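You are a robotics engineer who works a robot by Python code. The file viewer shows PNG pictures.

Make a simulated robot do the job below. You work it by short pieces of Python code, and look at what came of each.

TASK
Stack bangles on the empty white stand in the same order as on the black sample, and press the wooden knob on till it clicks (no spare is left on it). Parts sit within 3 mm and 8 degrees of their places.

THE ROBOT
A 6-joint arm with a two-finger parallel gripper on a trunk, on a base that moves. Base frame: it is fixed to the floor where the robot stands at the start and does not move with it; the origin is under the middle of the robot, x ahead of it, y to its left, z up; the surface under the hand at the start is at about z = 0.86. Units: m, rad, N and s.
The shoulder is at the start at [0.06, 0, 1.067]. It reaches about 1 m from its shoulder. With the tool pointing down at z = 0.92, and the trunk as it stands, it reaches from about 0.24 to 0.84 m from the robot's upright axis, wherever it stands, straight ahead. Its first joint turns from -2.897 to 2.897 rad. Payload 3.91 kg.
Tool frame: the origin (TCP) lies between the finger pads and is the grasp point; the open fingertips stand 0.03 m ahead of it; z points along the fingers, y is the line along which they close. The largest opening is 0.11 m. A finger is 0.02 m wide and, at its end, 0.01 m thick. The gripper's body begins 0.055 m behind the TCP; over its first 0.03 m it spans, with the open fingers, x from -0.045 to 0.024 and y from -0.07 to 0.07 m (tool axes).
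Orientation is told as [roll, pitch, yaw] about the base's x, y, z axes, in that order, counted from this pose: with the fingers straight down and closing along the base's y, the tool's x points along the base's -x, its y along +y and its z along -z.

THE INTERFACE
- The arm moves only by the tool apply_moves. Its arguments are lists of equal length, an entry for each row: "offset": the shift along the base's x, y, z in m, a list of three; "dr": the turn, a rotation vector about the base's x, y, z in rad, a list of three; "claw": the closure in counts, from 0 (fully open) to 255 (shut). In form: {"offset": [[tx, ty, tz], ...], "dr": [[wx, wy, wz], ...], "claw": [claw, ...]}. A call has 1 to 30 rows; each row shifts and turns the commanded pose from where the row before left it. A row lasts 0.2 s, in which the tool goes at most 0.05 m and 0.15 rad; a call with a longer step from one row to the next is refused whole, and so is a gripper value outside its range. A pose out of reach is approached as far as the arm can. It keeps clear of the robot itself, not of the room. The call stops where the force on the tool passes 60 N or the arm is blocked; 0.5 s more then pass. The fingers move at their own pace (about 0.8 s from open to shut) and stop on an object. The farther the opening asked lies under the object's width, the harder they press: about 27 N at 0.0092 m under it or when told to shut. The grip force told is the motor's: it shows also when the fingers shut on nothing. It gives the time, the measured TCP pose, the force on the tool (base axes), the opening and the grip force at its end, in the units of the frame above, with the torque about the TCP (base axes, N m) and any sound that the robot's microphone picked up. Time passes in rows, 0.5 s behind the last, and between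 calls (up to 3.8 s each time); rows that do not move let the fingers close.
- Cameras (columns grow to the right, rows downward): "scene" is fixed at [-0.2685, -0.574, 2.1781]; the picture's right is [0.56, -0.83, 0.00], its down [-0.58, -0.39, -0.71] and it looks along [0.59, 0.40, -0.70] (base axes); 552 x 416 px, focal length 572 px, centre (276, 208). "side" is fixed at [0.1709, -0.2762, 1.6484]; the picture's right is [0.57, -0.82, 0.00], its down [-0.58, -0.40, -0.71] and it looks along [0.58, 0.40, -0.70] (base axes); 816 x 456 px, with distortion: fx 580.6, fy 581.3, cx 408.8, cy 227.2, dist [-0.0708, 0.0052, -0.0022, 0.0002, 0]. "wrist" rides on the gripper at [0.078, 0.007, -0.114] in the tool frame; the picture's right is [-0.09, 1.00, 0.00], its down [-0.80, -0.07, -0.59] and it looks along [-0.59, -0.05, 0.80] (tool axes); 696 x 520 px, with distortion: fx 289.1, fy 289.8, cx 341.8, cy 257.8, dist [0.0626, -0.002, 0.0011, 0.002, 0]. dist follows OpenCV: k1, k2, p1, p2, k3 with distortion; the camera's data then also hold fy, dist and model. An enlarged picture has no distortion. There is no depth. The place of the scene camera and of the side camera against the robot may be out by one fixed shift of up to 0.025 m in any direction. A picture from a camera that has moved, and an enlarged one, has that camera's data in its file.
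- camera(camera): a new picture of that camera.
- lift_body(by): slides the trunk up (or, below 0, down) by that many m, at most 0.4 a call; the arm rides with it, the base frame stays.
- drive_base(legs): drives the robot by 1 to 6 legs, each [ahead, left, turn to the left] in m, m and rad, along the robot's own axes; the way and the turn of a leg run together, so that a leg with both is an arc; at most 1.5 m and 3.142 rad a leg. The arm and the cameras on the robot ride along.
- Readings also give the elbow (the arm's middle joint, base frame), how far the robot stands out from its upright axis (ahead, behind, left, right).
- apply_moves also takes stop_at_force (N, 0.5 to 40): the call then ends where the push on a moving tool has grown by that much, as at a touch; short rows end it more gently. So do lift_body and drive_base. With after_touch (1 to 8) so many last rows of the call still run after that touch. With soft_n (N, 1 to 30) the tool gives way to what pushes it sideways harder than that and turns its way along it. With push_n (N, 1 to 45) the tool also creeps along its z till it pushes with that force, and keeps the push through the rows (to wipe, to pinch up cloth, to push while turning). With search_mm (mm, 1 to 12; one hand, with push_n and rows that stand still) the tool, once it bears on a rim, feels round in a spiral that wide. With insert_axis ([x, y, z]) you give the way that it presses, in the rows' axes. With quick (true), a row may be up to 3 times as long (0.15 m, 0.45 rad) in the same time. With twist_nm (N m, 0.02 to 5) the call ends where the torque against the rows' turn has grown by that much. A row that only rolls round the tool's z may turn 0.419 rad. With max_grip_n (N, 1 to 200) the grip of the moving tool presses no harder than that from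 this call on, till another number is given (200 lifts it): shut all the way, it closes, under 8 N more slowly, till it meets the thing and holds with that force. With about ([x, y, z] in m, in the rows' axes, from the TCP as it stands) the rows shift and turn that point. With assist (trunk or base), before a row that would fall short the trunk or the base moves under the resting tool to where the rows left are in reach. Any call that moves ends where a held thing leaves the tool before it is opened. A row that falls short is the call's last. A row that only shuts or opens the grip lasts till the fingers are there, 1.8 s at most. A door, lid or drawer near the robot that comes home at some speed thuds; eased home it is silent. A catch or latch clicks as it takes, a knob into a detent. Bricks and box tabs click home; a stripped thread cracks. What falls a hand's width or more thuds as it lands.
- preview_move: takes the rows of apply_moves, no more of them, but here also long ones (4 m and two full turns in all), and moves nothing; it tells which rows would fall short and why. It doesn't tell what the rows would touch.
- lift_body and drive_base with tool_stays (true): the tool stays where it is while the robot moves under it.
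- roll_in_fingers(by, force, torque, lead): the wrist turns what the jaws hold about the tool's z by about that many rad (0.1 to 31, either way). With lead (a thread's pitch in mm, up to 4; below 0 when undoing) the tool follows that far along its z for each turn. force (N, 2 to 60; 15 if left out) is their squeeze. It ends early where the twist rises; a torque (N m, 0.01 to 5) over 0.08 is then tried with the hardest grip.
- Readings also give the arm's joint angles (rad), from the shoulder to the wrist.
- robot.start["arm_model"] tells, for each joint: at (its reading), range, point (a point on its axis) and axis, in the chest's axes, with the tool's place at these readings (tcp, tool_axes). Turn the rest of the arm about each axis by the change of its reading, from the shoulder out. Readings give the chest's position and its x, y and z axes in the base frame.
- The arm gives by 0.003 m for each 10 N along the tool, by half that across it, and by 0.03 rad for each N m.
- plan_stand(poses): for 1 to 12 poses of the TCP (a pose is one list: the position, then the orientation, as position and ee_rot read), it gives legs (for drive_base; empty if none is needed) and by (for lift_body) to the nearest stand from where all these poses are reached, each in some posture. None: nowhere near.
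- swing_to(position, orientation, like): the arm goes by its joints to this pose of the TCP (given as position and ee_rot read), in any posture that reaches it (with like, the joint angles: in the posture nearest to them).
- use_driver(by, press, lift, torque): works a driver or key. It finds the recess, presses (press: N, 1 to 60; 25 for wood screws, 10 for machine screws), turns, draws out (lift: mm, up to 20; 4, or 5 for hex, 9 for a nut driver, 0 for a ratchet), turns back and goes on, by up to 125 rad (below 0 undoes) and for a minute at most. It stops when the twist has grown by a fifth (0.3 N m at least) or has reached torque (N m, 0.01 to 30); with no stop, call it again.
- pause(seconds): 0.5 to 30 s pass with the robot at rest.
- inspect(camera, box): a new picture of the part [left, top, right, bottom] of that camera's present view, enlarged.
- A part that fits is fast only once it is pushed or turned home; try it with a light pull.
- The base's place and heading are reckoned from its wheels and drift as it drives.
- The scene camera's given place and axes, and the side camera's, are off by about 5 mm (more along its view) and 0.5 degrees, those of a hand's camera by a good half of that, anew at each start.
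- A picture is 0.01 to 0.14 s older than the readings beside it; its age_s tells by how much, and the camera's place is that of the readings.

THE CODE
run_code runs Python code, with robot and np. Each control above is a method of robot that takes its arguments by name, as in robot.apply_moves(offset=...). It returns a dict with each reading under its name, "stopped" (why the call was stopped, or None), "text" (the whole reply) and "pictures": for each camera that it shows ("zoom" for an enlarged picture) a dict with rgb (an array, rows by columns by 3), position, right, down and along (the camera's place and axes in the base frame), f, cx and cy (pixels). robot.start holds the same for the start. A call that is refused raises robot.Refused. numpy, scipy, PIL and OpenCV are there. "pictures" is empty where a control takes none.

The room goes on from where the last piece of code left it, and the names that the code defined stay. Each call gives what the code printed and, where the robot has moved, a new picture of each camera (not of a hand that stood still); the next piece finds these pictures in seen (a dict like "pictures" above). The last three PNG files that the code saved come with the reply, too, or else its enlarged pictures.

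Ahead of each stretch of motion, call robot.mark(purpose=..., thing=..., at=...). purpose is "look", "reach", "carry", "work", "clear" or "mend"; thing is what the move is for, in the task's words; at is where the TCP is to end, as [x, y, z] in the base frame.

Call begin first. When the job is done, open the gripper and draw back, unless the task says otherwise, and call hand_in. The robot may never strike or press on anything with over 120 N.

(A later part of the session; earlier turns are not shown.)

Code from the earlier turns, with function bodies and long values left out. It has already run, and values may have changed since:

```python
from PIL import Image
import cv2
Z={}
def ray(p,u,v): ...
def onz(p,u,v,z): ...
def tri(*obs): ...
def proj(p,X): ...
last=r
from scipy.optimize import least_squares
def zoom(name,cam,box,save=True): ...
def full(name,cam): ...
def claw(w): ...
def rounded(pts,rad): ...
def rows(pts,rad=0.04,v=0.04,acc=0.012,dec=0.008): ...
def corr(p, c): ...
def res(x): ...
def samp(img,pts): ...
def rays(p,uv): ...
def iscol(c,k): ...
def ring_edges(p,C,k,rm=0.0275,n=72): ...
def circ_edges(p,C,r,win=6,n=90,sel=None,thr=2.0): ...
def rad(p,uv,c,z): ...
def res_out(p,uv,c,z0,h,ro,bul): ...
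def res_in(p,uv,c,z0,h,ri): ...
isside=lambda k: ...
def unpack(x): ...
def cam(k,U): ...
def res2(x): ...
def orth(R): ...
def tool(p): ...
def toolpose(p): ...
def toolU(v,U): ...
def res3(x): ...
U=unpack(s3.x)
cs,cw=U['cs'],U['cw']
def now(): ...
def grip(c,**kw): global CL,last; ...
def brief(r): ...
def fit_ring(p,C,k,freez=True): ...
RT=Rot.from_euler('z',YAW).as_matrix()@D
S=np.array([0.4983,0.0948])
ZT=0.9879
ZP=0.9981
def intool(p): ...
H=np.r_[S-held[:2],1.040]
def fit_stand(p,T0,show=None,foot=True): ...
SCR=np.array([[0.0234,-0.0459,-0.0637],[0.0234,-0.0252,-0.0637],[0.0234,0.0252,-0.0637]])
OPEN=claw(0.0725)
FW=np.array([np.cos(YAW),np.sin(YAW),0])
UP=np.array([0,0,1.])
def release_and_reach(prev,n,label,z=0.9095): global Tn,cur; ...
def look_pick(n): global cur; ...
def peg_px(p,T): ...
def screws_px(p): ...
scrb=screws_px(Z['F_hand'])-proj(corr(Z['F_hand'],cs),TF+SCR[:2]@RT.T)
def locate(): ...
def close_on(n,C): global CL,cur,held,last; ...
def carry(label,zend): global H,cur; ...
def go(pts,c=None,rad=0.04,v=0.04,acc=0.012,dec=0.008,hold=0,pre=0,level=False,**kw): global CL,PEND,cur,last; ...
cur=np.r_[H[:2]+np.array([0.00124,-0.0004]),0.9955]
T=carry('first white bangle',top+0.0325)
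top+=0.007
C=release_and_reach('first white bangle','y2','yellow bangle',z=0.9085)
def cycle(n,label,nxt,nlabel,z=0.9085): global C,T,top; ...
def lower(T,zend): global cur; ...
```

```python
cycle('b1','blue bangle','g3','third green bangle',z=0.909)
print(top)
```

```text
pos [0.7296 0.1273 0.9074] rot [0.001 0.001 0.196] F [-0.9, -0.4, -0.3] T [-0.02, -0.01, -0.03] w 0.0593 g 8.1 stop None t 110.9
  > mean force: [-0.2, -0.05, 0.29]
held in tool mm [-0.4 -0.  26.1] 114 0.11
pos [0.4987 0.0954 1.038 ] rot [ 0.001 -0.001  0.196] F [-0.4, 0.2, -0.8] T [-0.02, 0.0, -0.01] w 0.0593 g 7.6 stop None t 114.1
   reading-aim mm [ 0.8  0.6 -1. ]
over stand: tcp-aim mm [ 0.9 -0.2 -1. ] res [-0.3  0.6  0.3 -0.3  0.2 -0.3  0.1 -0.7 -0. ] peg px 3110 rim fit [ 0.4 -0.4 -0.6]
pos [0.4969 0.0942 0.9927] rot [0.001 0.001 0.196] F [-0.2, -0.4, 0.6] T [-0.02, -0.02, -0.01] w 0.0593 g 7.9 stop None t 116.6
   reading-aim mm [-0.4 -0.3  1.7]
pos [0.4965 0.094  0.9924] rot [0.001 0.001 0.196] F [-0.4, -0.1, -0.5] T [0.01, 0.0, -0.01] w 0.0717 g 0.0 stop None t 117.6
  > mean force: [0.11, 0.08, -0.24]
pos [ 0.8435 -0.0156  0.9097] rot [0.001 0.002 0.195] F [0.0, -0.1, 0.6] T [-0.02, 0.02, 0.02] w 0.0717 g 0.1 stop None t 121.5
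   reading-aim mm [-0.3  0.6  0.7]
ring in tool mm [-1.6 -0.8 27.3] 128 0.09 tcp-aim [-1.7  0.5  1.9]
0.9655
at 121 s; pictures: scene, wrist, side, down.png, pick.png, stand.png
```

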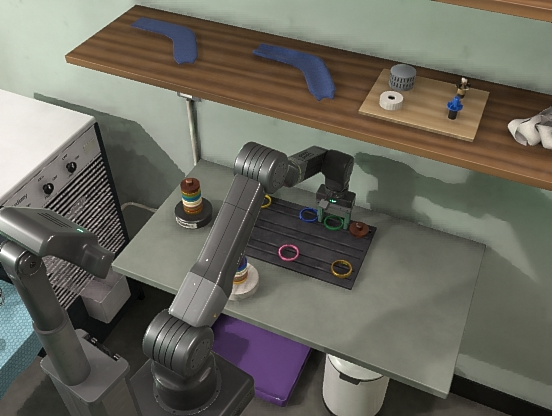

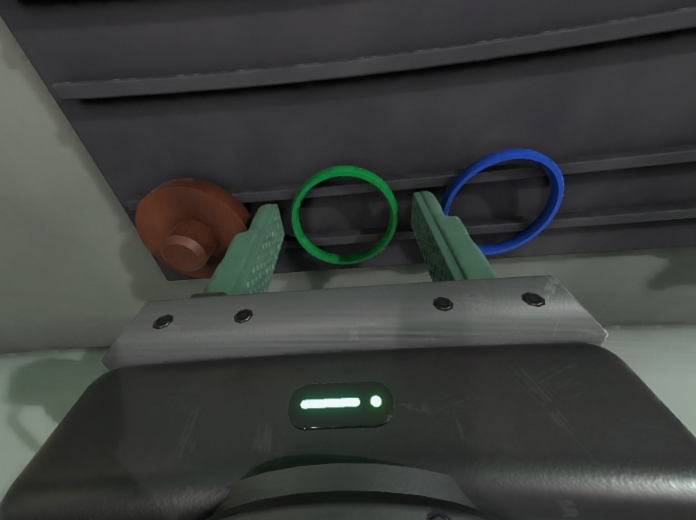

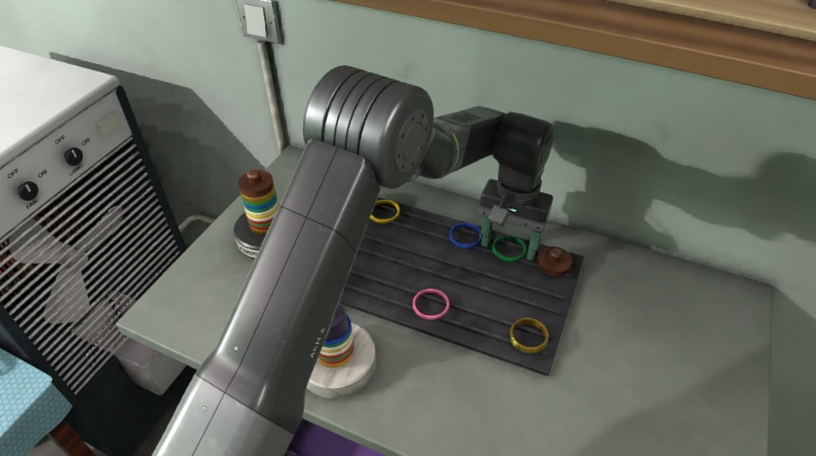

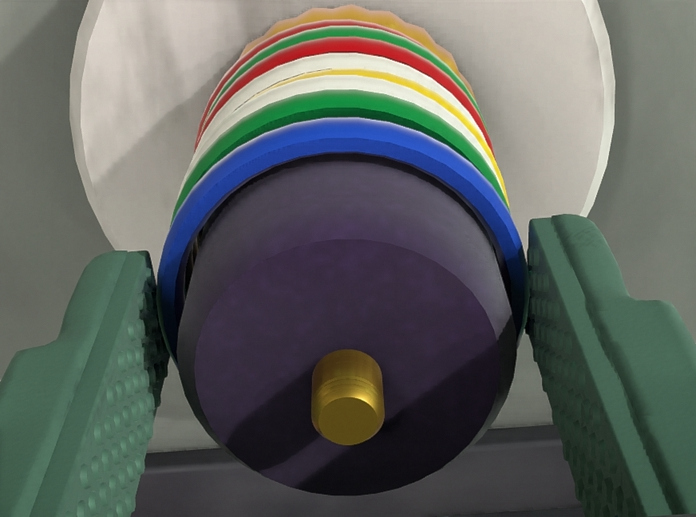

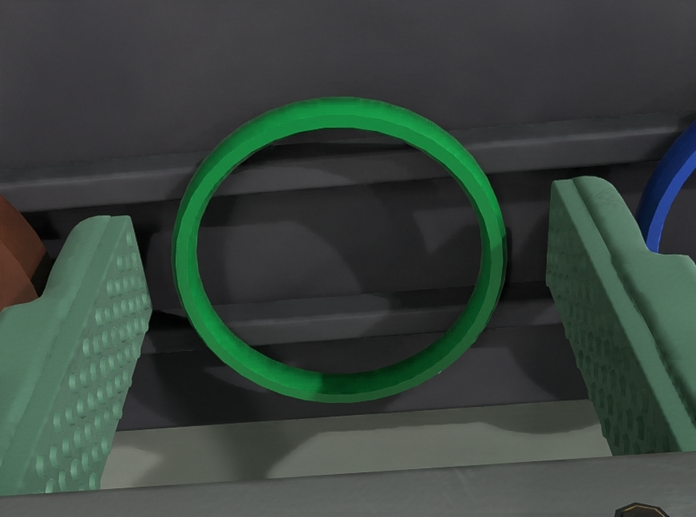

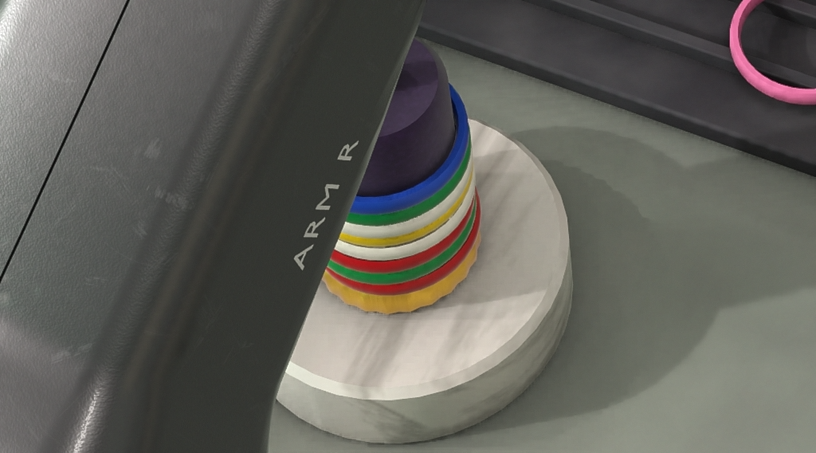

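```python
zoom('K_knob','wrist',[125,168,265,288],False); KT=cur.copy()
cycle('g3','third green bangle','G2','second gold bangle',z=0.9105)
print(top)
```

```text
pos [ 0.8472 -0.0176  0.9073] rot [ 0.004 -0.001  0.196] F [-0.8, 0.9, 1.5] T [0.0, -0.03, 0.01] w 0.0591 g 8.1 stop None t 123.0
held in tool mm [ 0.7  0.  24.9] 117 0.09
pos [0.5003 0.0958 1.0375] rot [ 0.002 -0.001  0.196] F [0.5, -0.2, 0.3] T [0.01, -0.02, -0.02] w 0.0591 g 7.5 stop None t 126.6
   reading-aim mm [ 1.3  0.9 -1.5]
over stand: tcp-aim mm [ 1.7 -0.1 -1.6] res [-0.1  0.   0.  -0.1 -0.1  0.1  0.3 -0.8 -0.1] peg px 3139 rim fit [ 0.9 -0.2 -0.8]
pos [0.4979 0.0959 0.9972] rot [ 0.004 -0.001  0.196] F [-0.9, -0.8, -0.4] T [-0.01, 0.0, 0.06] w 0.0591 g 7.6 stop None t 129.1
   reading-aim mm [-0.5  1.2 -0.8]
pos [0.4975 0.0958 0.9968] rot [ 0.002 -0.001  0.196] F [-1.0, -1.1, 0.6] T [0.02, 0.01, 0.0] w 0.0721 g 0.0 stop None t 129.6
  > mean force: [-0.14, 0.0, 0.08]
pos [ 0.6953 -0.13    0.911 ] rot [ 0.004 -0.001  0.196] F [0.8, 0.2, 0.5] T [-0.01, -0.02, 0.01] w 0.0721 g 0.1 stop None t 133.4
   reading-aim mm [ 1.3 -0.8  0.5]
ring in tool mm [ 0.9 -1.1 25.7] 130 0.2 tcp-aim [0.6 1.2 1.7]
0.9725
at 133 s; pictures: scene, wrist, side, down.png, pick.png, stand.png
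```

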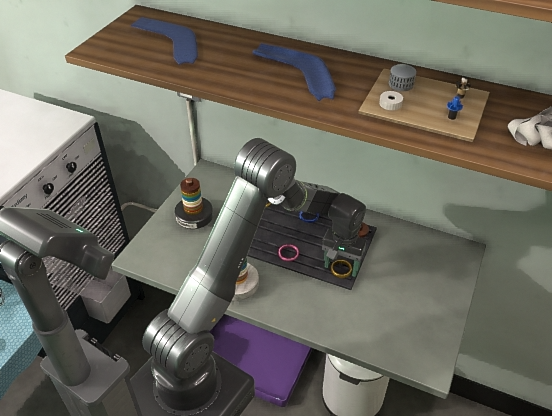

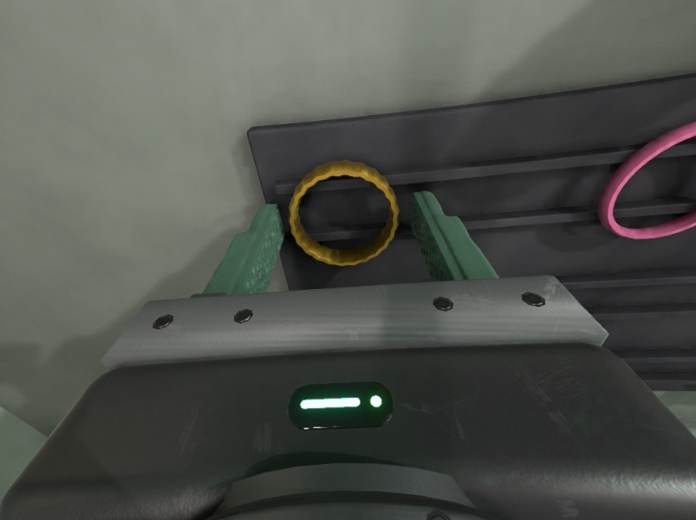

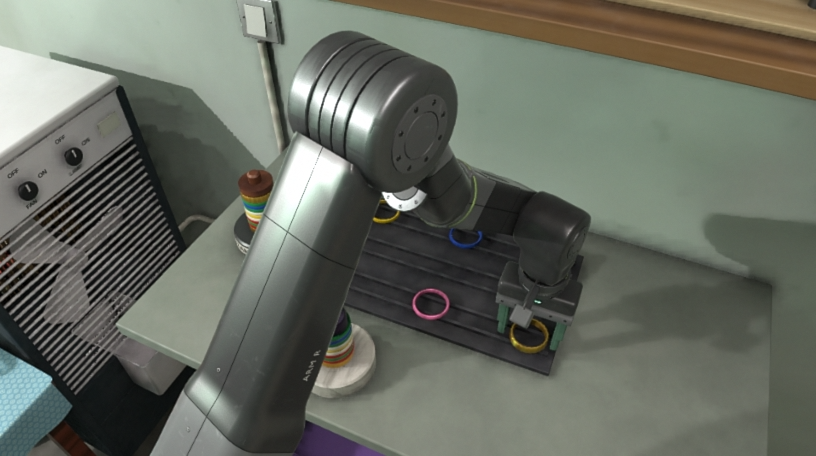

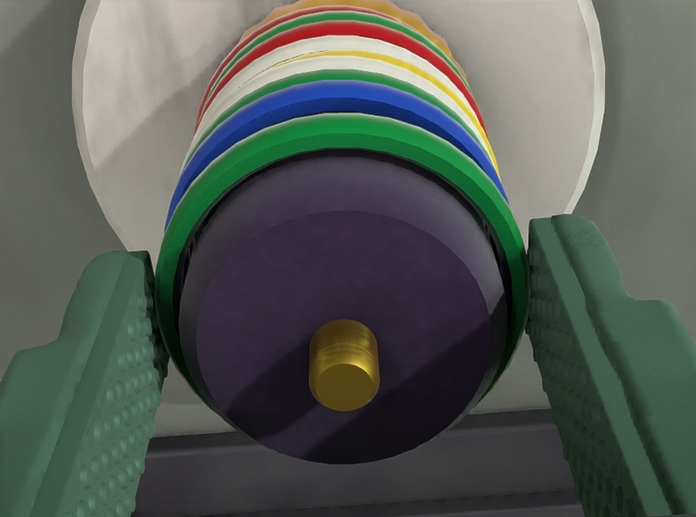

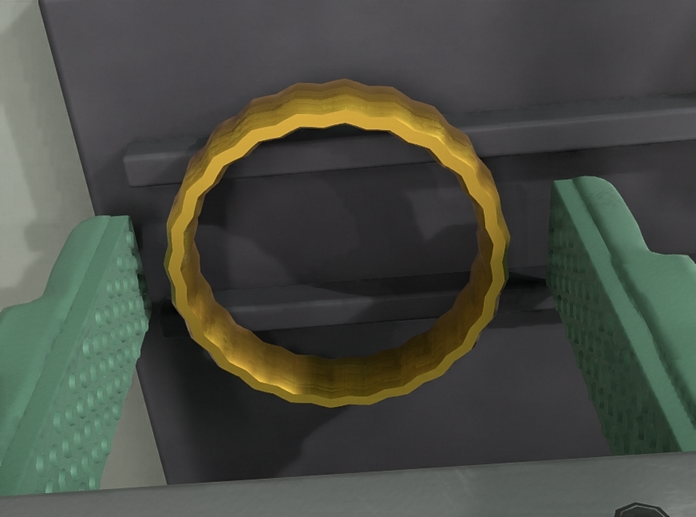

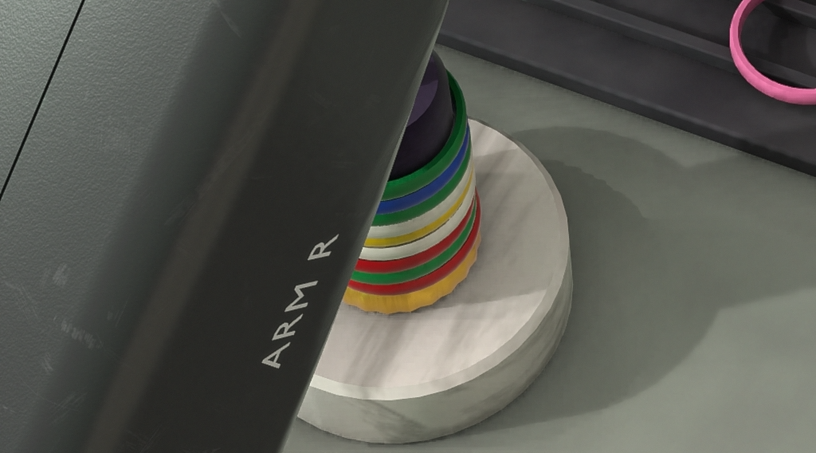

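```python
close_on('G2',C)
T=carry('second gold bangle',top+0.0343)
assert np.abs(T-np.array(last['position'])).max()<0.003
lower(T,top+0.0343)
zoom('st_s','side',[280,280,390,390])
Image.fromarray(Z['K_knob']['rgb']).save('K_knob.png')
```

```text
pos [ 0.6952 -0.1301  0.9109] rot [0.001 0.004 0.195] F [0.0, 0.7, 1.5] T [0.05, 0.07, 0.03] w 0.0593 g 7.6 stop None t 134.9
  > mean force: [-0.03, -0.07, 0.19]
held in tool mm [ 0.4 -0.  25.5] 119 0.2
pos [0.4988 0.0947 1.037 ] rot [-0.002  0.004  0.195] F [-0.2, 0.4, -0.6] T [-0.02, -0.03, 0.0] w 0.0593 g 7.8 stop None t 138.0
   reading-aim mm [ 0.1 -0.2 -2. ]
over stand: tcp-aim mm [-0.1 -0.5 -1.5] res [ 0.1 -0.9 -0.2  0.5 -0.4  0.5 -0.1 -0.2  0.4] peg px 3145 rim fit [-0.7 -0.9 -1.3]
pos [0.4964 0.0941 1.0064] rot [0.    0.002 0.195] F [0.9, 0.6, -0.5] T [-0.03, 0.02, 0.0] w 0.0593 g 7.6 stop None t 139.8
   reading-aim mm [-1.7 -0.6 -0.4]
at 140 s; pictures: scene, wrist, side, down.png, st_s.png, K_knob.png
```

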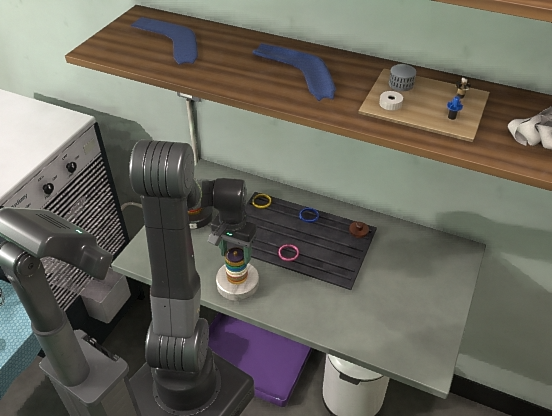

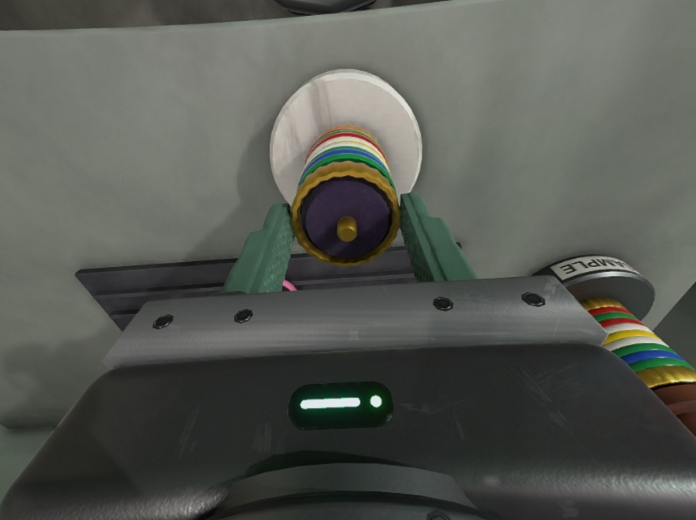

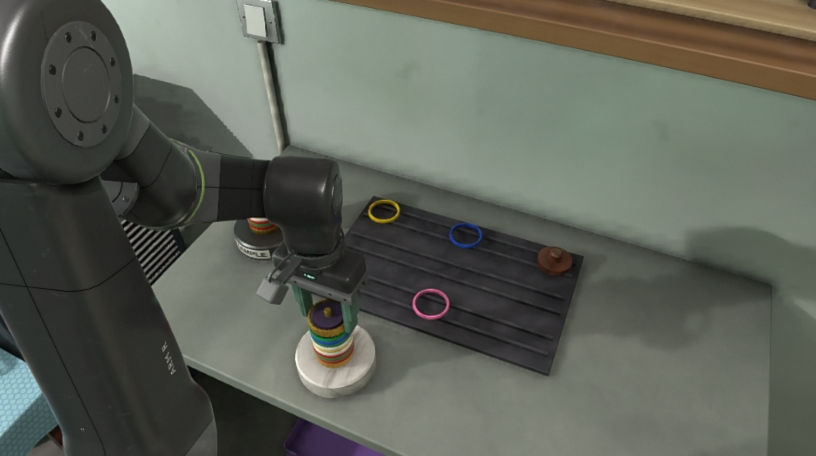

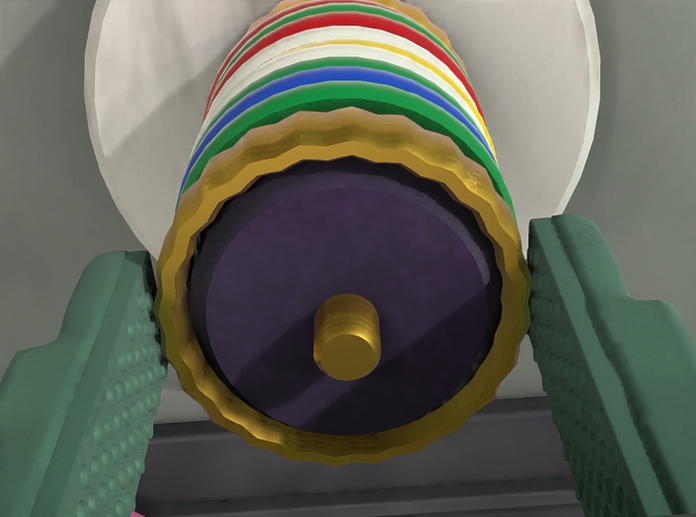

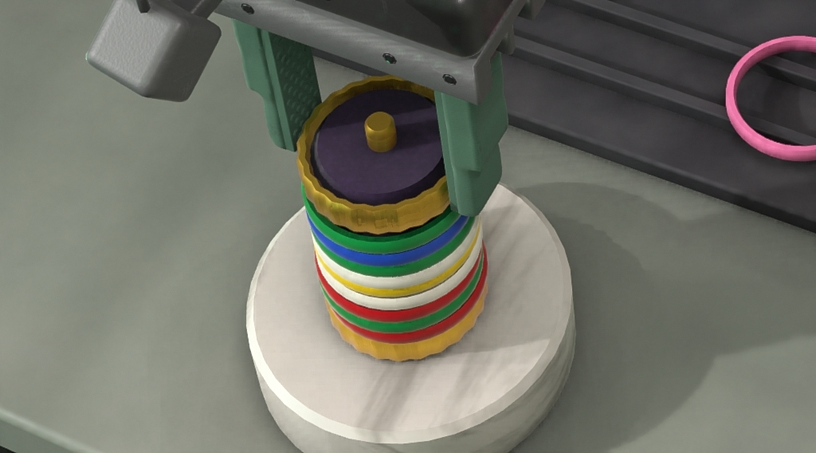

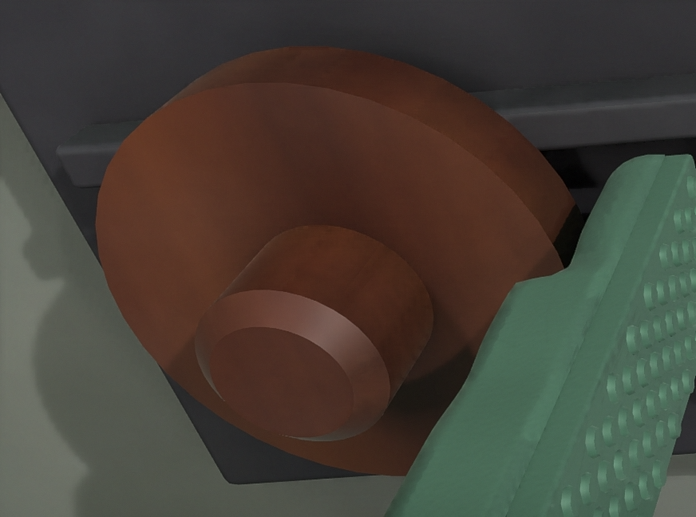

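```python
qk=intool(Z['K_knob']); qk['position']=qk['position']+KT
views=[qk,cam('s_knob',U),cam('C_knob',U)]
print(tri((qk,281,382),(views[1],503.5,159.5),(views[2],241.5,403.5)))
KP={'top':[[(210,362),(265,327),(353,398),(300,436)],[(474,159),(533,160),(503,180)],[(173,392),(225,360),(309,415)]],
'sh':[[(262,290),(330,311),(390,388),(200,333)],[(503,194),(465,168),(541,170)],[(220,328),(290,352),(333,405),(165,362)]],
'foot':[[(320,225),(390,251),(270,240)],[(500,228),(470,217),(530,216)],[(275,256),(340,281)]],
'dt':[[(265,83),(400,115),(520,205),(97,215),(140,335),(300,447)],[(494,279),(391,205),(600,212),(480,128)],[(215,147),(400,197),(73,255),(120,355)]],
'db':[[(315,46),(430,73),(540,160)],[(495,304),(430,285),(570,280)],[(260,99),(400,131),(500,215)]]}
ks=list(KP)
def fk(x):
    r=[]
    for i,k in enumerate(ks):
        for q,pp in zip(views,KP[k]): r.append(rad(q,np.array(pp,float)+.5,x[:2],x[2+i])-x[7+i])
    return np.concatenate(r+[[(x[4]-x[5])*3,(x[8]-x[9])*3,(x[10]-x[11])*3]])/0.0003
s=least_squares(fk,[0.8593,-0.0953,0.909,0.906,0.893,0.893,0.88,0.008,0.011,0.011,0.03,0.03],loss='soft_l1',x_scale=0.001); print(s.x[:2],dict(zip(ks,zip(s.x[2:7].round(4).tolist(),s.x[7:].round(4).tolist()))),np.median(abs(s.fun))*.3); KN=s.x
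# reach check
Tn=np.r_[KN[:2],0.925]
print(robot.preview_move(offset=[(Tn+UP*0.055-cur).tolist(),[0,0,-0.055]],dr=[[0,0,0]]*2,claw=[150,150])['text'])
```

```text
(array([ 0.8589, -0.0955,  0.9092]), array([0.0004, 0.0002, 0.0004]))
[ 0.8594 -0.096 ] {'top': (0.9088, 0.008), 'sh': (0.9058, 0.0105), 'foot': (0.8911, 0.0105), 'dt': (0.8911, 0.0289), 'db': (0.8799, 0.0289)} 0.2300285623606513
every row is in reach
at 140 s; pictures: scene, wrist, side
```

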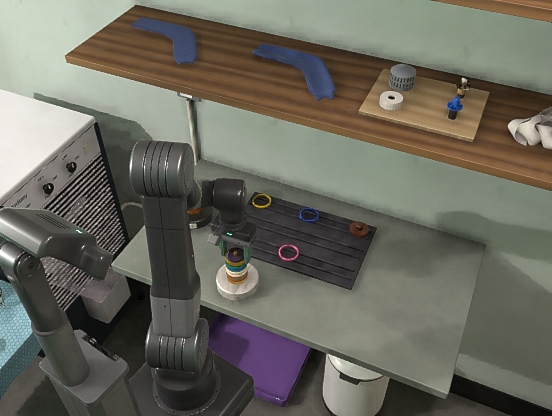

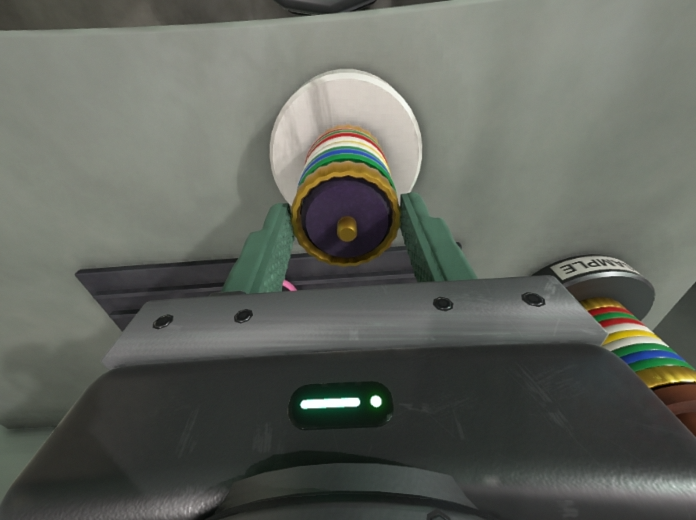

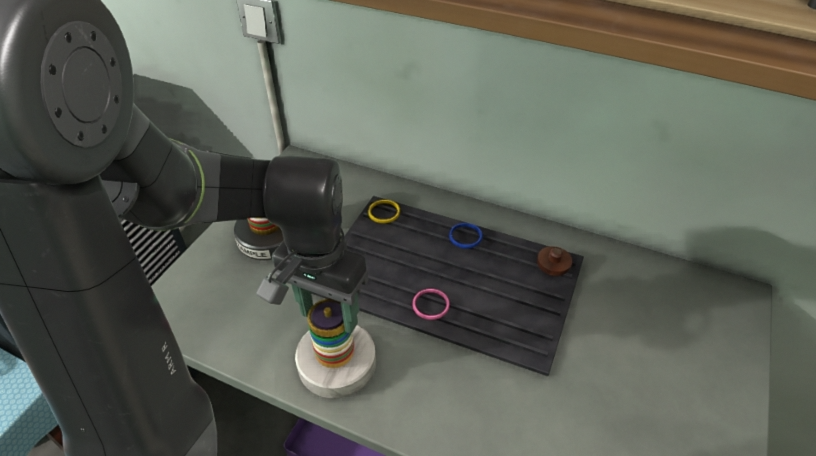

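```python
robot.mark(purpose='clear',thing='second gold bangle',at=cur.tolist())
grip(OPEN); top+=0.014
Tn=np.r_[KN[:2],0.923]
robot.mark(purpose='reach',thing='wooden knob',at=Tn.tolist())
a=cur+UP*0.022; b=a+FW*0.075; b[2]=a[2]-0.005
Q,u=rows([cur,a,b,Tn+UP*0.055,Tn],[0.015,0.03,0.025],0.04,0.012,0.005); off=np.diff(Q,axis=0)
KO=claw(0.042); cl=[OPEN if np.linalg.norm(q[:2]-S)<0.13 else KO for q in Q[:-1]]; CL=KO
last=robot.apply_moves(offset=off.tolist(),dr=np.zeros_like(off).tolist(),claw=cl); cur=Tn.copy(); brief(last)
def fit_knob(p,C0,show='fit.png'):
    # C0: middle of the knob's underside, from the TCP
    q=intool(p); C=np.array(C0,float)
    specs=[(KN[2]-KN[6],KN[7],None),(KN[3]-KN[6],KN[8],(-1.1,1.1)),(KN[5]-KN[6],KN[10],(-0.9,0.9)),(KN[5]-KN[6],KN[10],(2.85,3.43)),(0,KN[11],(-0.9,0.9))]
    for win in (12,6,3):
        ed=[(z,r_,circ_edges(q,C+UP*z,r_,win,n=50,sel=sel,thr=1.2)) for z,r_,sel in specs]
        f=lambda x:np.concatenate([(rad(q,e,x,x[2]+z)-r_)/0.0002 for z,r_,e in ed]+[(x-C0)/0.002])
        s=least_squares(f,C,loss='cauchy',x_scale=0.001); C=s.x
    im=p['rgb'].copy(); a=np.linspace(0,6.283,70)
    for z,r_,_ in specs:
        for u,v in proj(q,C+UP*z+r_*np.c_[np.cos(a),np.sin(a),0*a]): cv2.circle(im,(int(u),int(v)),0,(0,255,255),-1)
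    Image.fromarray(im).save(show)
    print('knob underside in tool mm',(RT.T@C*1000).round(1),[len(e[2]) for e in ed],round(np.median(abs(s.fun))*0.2,2)); return C
p=zoom('kp','wrist',[265,130,430,270],False); zoom('kp_s','side',[510,215,600,290])
CK=fit_knob(p,np.r_[KN[:2],KN[6]]-cur)
```

```text
pos [0.4962 0.0942 1.0067] rot [ 0.004 -0.006  0.195] F [0.4, -0.2, 0.1] T [-0.03, -0.01, 0.01] w 0.072 g 0.1 stop None t 140.6
  > mean force: [0.14, -0.28, 0.26]
pos [ 0.8596 -0.0977  0.9223] rot [0.004 0.003 0.193] F [-0.7, -0.9, 0.5] T [0.0, -0.01, 0.01] w 0.042 g 0.1 stop None t 144.7
knob underside in tool mm [-0.8 -1.1 42.8] [47, 0, 47, 31, 50] 0.06
at 145 s; pictures: scene, wrist, side, kp_s.png, fit.png
```

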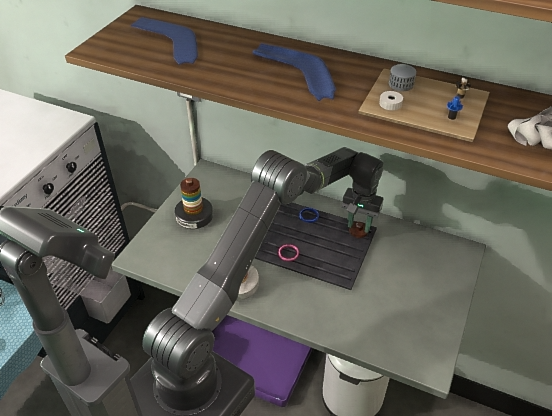

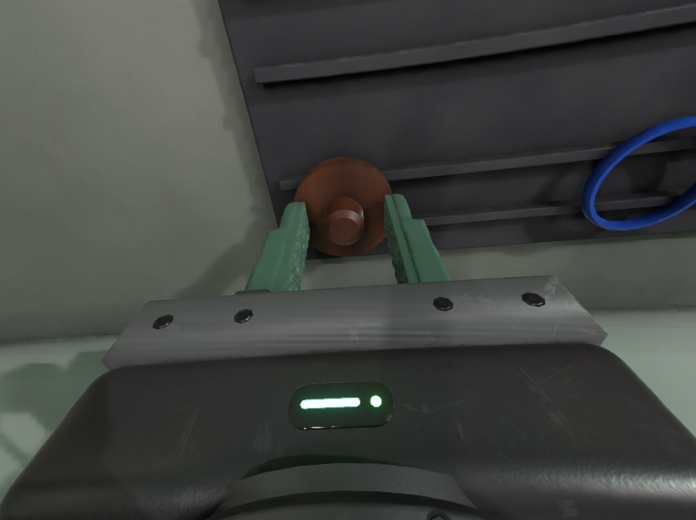

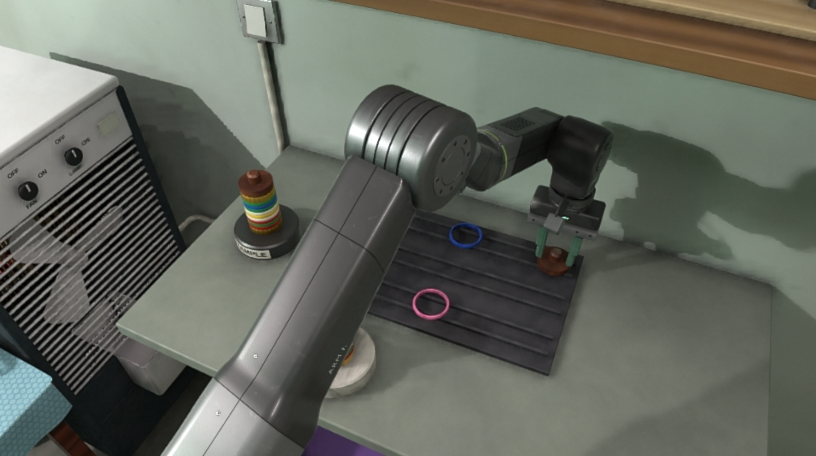

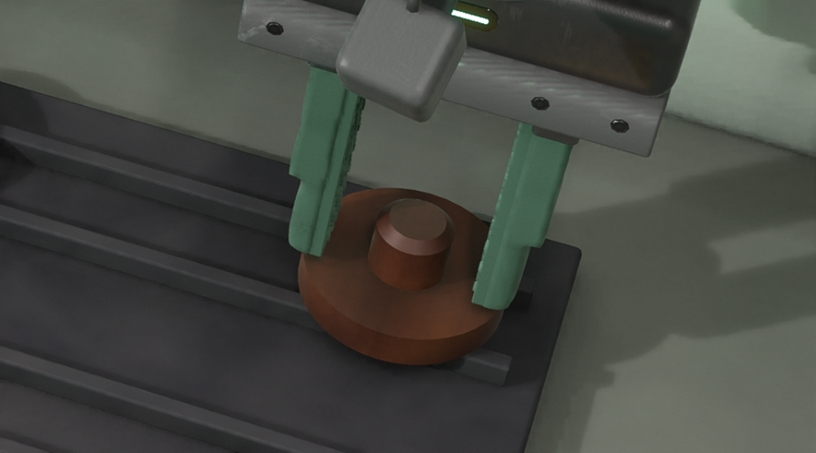

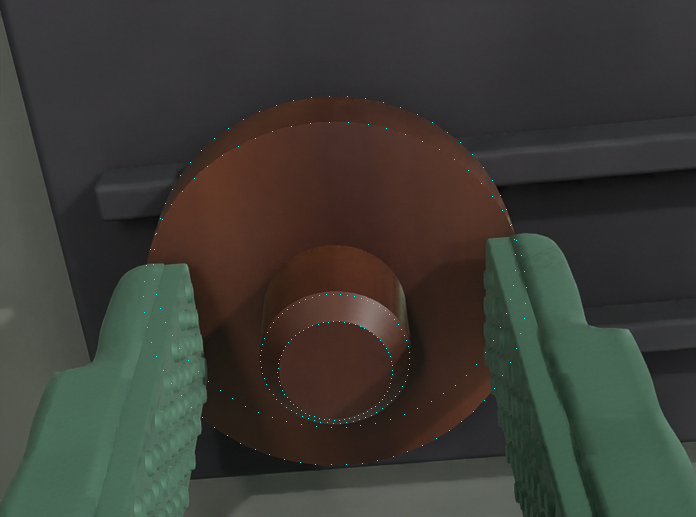

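```python
cur=np.r_[KN[:2],KN[6]]-CK
grip(255,max_grip_n=200)
assert 0.015<last['gripper_width']<0.024
p=zoom('kp','wrist',[265,130,430,270],False); CK=fit_knob(p,RT@np.array([-0.0008,0,0.0428]))
H=np.r_[S-CK[:2]+[-0.0008,0],1.007-CK[2]]
robot.mark(purpose='carry',thing='wooden knob',at=[H[0],H[1],ZT-CK[2]])
d=cur[:2]-H[:2]; d/=np.linalg.norm(d)
go([cur+UP*0.055,np.r_[H[:2]+d*0.09,H[2]+0.01],H+UP*0.01,H],rad=[0.04,0.05,0.01],dec=0.006)
p=zoom('ko','wrist',[265,130,430,270],False); CK=fit_knob(p,CK)
zoom('over','wrist',[255,55,440,270]); zoom('over_s','side',[275,260,385,350]);
```

```text
pos [ 0.8598 -0.0974  0.9226] rot [-0.001 -0.002  0.192] F [-0.5, -0.5, -0.1] T [-0.01, 0.03, -0.01] w 0.0206 g 26.7 stop None t 145.9
  > mean force: [0.04, 0.0, 0.14]
knob underside in tool mm [-0.4  0.  42.1] [31, 0, 46, 43, 48] 0.08
pos [0.496  0.0934 1.05  ] rot [-0.001 -0.002  0.192] F [0.8, 0.7, -0.9] T [0.05, 0.01, -0.01] w 0.0206 g 27.1 stop None t 149.7
   reading-aim mm [-1.1 -1.3  0.9]
knob underside in tool mm [-0.6  0.  42.8] [50, 1, 49, 46, 46] 0.07
at 150 s; pictures: scene, wrist, side, fit.png, over.png, over_s.png
```

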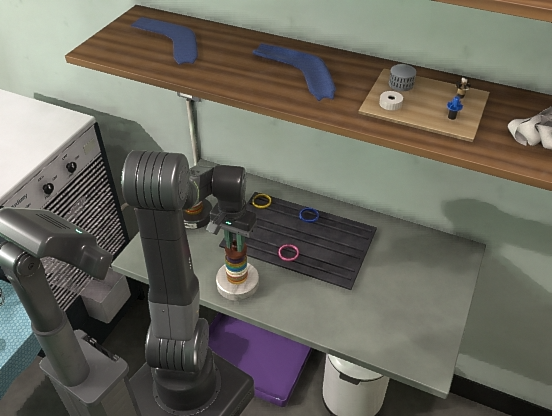

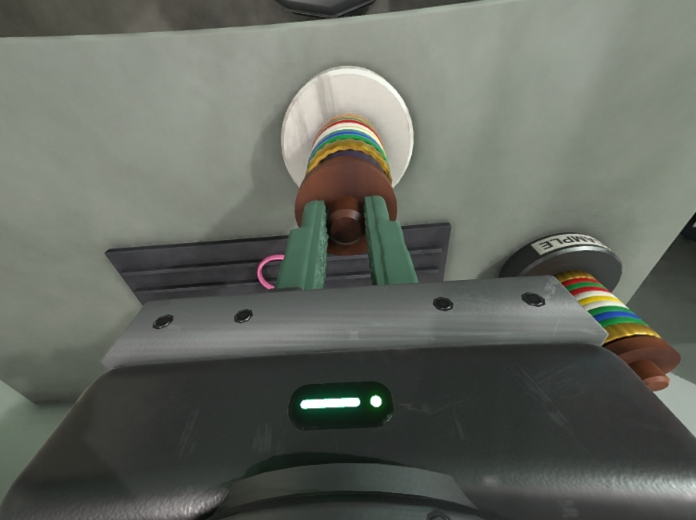

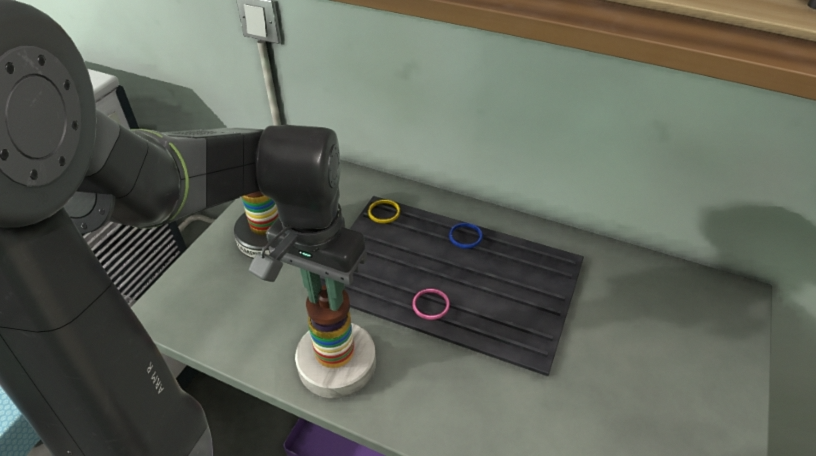

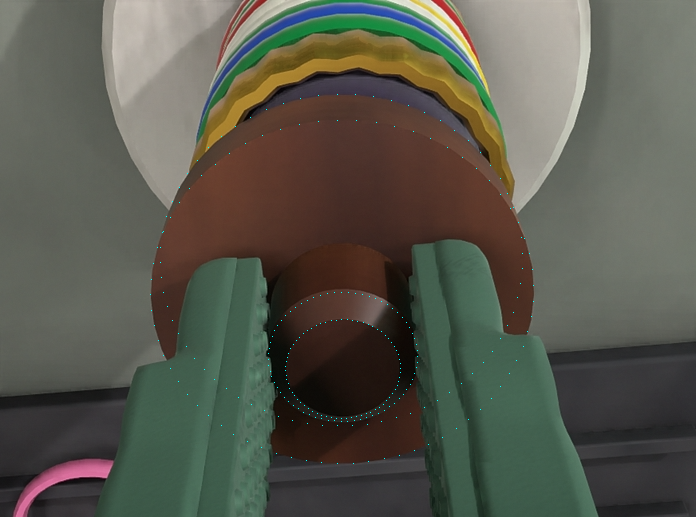

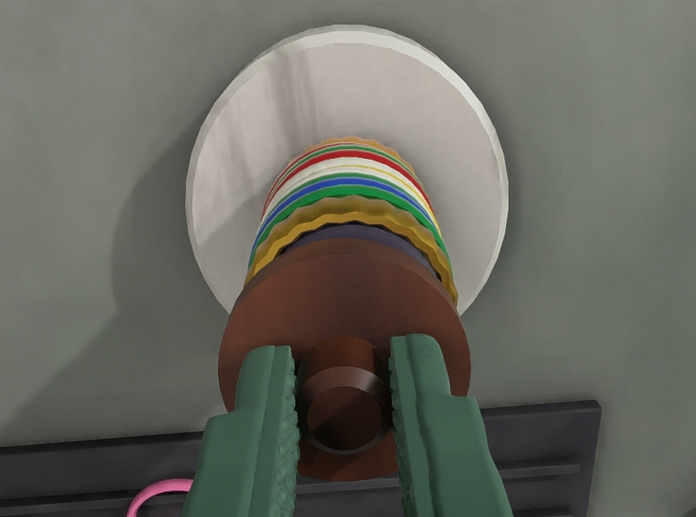

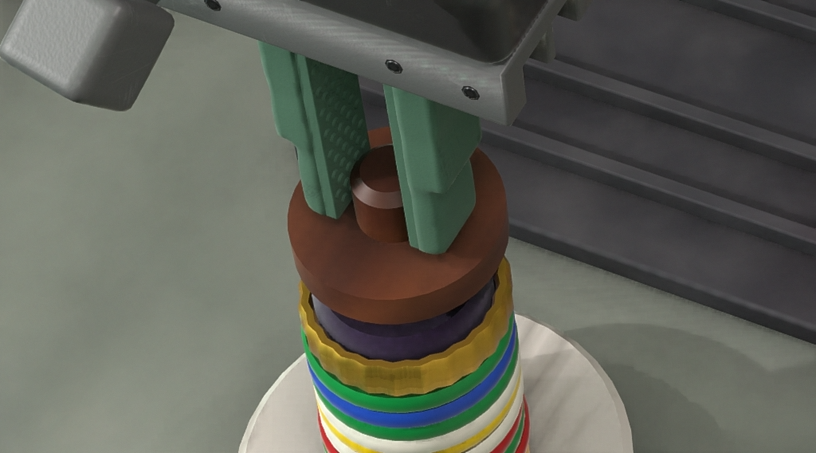

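```python
qs=corr(Z['over_s'],cs); q=intool(Z['over']); rd=np.array(last['position']); b=screws_px(Z['over_s'])
# side camera's small bias at the peg
sb=np.array([398.0,250.0])-proj(qs,np.r_[S,ZP])[0]; print('peg bias px',sb)
qs0=corr(Z['s_stand'],cs); e=circ_edges(qs0,np.r_[S,ZT],0.0219,4)
s=least_squares(lambda x:(rad(qs0,e,x,ZT)-x[2])/2e-4,np.r_[S,0.0219],loss='cauchy',x_scale=.001); SS=s.x[:2]; print('roll by side',(SS-S)*1000)
T=rd.copy()
for win in (8,4,3):
    K=T+CK+np.r_[SS-S,0]
    e1=circ_edges(qs,K+UP*0.0112,0.0289,win,n=60,sel=(-2.0,2.0),thr=1.5); e2=circ_edges(qs,K,0.0289,win,n=40,sel=(-1.2,1.2),thr=1.5)
    e3=circ_edges(q,np.r_[S,0.8951]-T,0.0567,min(win,4),sel=(-1.9,1.9),thr=1.5)
    f=lambda x:np.r_[(rad(qs,e1,x[:2]+CK[:2]+SS-S,x[2]+CK[2]+0.0112)-0.0289)/0.001,(rad(qs,e2,x[:2]+CK[:2]+SS-S,x[2]+CK[2])-0.0289)/0.001,(rad(q,e3,S-x[:2],0.8951-x[2])-0.0567)/0.0022,((proj(qs,x+SCR[:2]@RT.T)+scrb-b)/2).ravel(),(x-rd)/0.0012]
    s=least_squares(f,T,loss='cauchy',x_scale=0.001); T=s.x
    print(len(e1),len(e2),len(e3),T,'knob-axis mm',(T[:2]+CK[:2]-S)*1000,s.fun[-7:].round(1))
s=least_squares(lambda x:(rad(q,e3,S-x[:2],0.8951-T[2])-0.0567)/0.0003,T[:2],loss='cauchy',x_scale=.001); print('wrist only',(s.x+CK[:2]-S)*1000)
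```

```text
peg bias px [1.8388 0.556 ]
roll by side [ 0.1182 -0.0534]
29 31 50 [0.4972 0.0926 1.0484] knob-axis mm [-0.5682 -2.0735] [ 0.3  1.4  0.4  1.6  1.  -0.7 -1.3]
42 38 74 [0.4973 0.0921 1.0486] knob-axis mm [-0.4033 -2.6174] [ 1.4  1.3  1.4  1.5  1.1 -1.1 -1.1]
44 38 76 [0.4974 0.092  1.0487] knob-axis mm [-0.3339 -2.716 ] [ 1.7  1.3  1.7  1.5  1.2 -1.2 -1.1]
wrist only [-0.618  -2.2975]
at 150 s; pictures: none, as the robot has not moved
```

```python
cur=np.array([0.4973,0.0925,1.0488]); A=S-CK[:2]+[-0.0002,0]; zseat=ZT-CK[2]; print('seat z',zseat,'peg touch z',ZP-CK[2])
go([np.r_[A,1.044],np.r_[A,zseat]],rad=0.002,v=0.0018,acc=0.002,dec=0.002,stop_at_force=4)
def knob_side(K0,name='over_s'):
    qs=corr(Z[name],cs); K=np.array(K0,float)
    for win in (8,4,3):
        e1=circ_edges(qs,K+UP*0.0112,0.0289,win,n=60,sel=(-2.0,2.0),thr=1.5); e2=circ_edges(qs,K,0.0289,win,n=40,sel=(-1.2,1.2),thr=1.5)
        f=lambda x:np.r_[(rad(qs,e1,x,x[2]+0.0112)-0.0289)/0.0003,(rad(qs,e2,x,x[2])-0.0289)/0.0003,(x[2]-K0[2])/0.00001]
        K=least_squares(f,K,loss='soft_l1',x_scale=0.001).x
    return (K[:2]-SS)*1000
zoom('over','wrist',[255,55,440,270]); zoom('over_s','side',[275,260,385,350]); print(knob_side(np.array(last['position'])+CK))
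```

```text
seat z 1.030694724684553 peg touch z 1.040894724684553
pos [0.4975 0.0957 1.0408] rot [-0.003  0.     0.192] F [-1.6, -0.9, 1.1] T [-0.04, 0.05, 0.01] w 0.0206 g 27.3 stop stopped in row 8: the force on the tool changed by as much as was asked; the commanded pose now lies on the row's line, as far along as the tool got t 151.8
  > stopped in row 8: the force on the tool changed by as much as was asked; the commanded pose now lies on the row's line, as far along as the tool got
   reading-aim mm [0. 0. 0.]
[-0.0374 -0.4898]
at 152 s; pictures: scene, wrist, side, over.png, over_s.png
```

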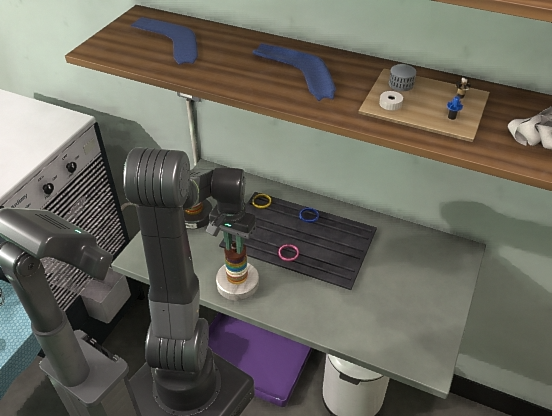

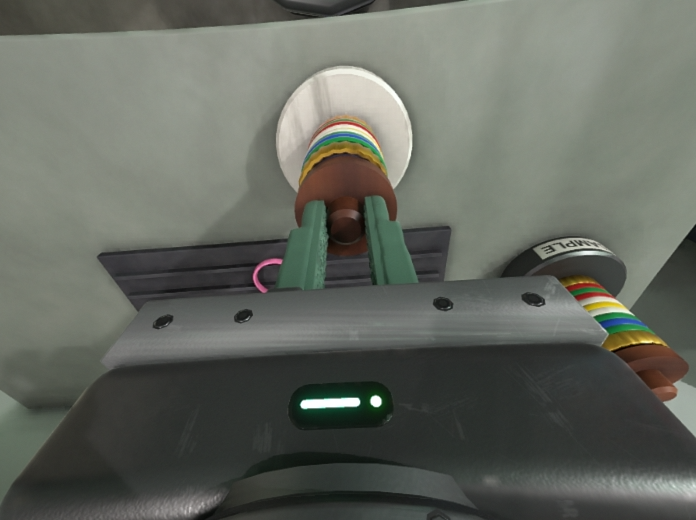

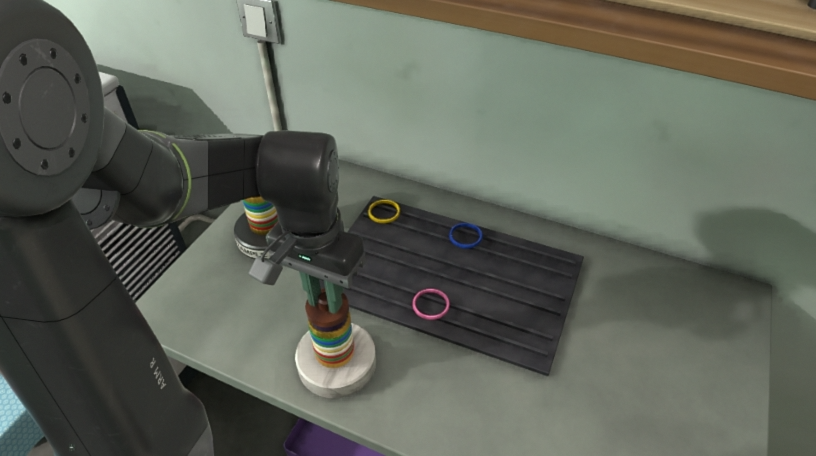

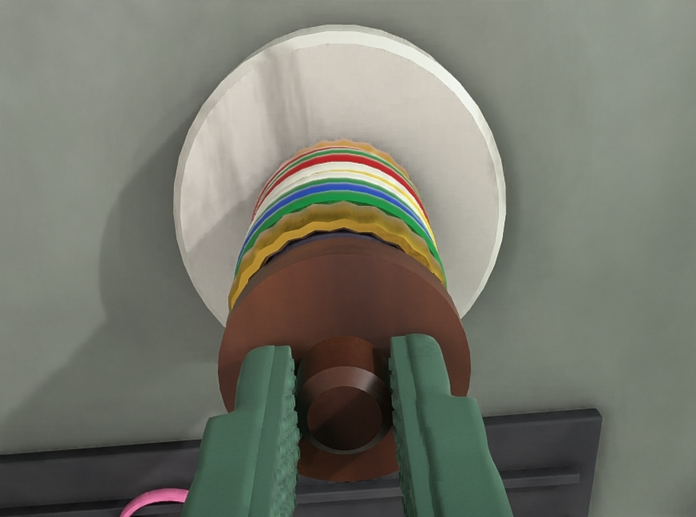

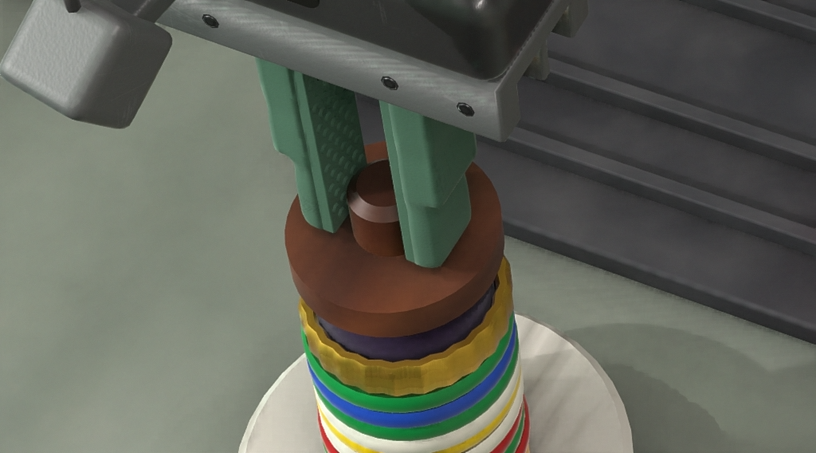

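```python
robot.mark(purpose='work',thing='wooden knob',at=[A[0],A[1],zseat])
B=cur[:2]+[-0.0005,-0.0003]
go([np.r_[B,cur[2]-0.0008],np.r_[B,zseat-0.001]],rad=0.0004,v=0.001,acc=0.0012,dec=0.002,stop_at_force=8,hold=3)
zoom('over','wrist',[255,55,440,270]); zoom('over_s','side',[275,260,385,350]); print(knob_side(np.array(last['position'])+CK))
```

```text
pos [0.4963 0.0942 1.0339] rot [-0.003  0.     0.192] F [-0.9, -0.2, 1.4] T [-0.05, 0.03, 0.04] w 0.0206 g 27.0 stop stopped in row 13: the force on the tool changed by as much as was asked; the commanded pose now lies on the row's line, as far along as the tool got t 154.8
  > stopped in row 13: the force on the tool changed by as much as was asked; the commanded pose now lies on the row's line, as far along as the tool got
   reading-aim mm [0. 0. 0.]
[-1.0604 -1.4311]
at 155 s; pictures: scene, wrist, side, over.png, over_s.png
```

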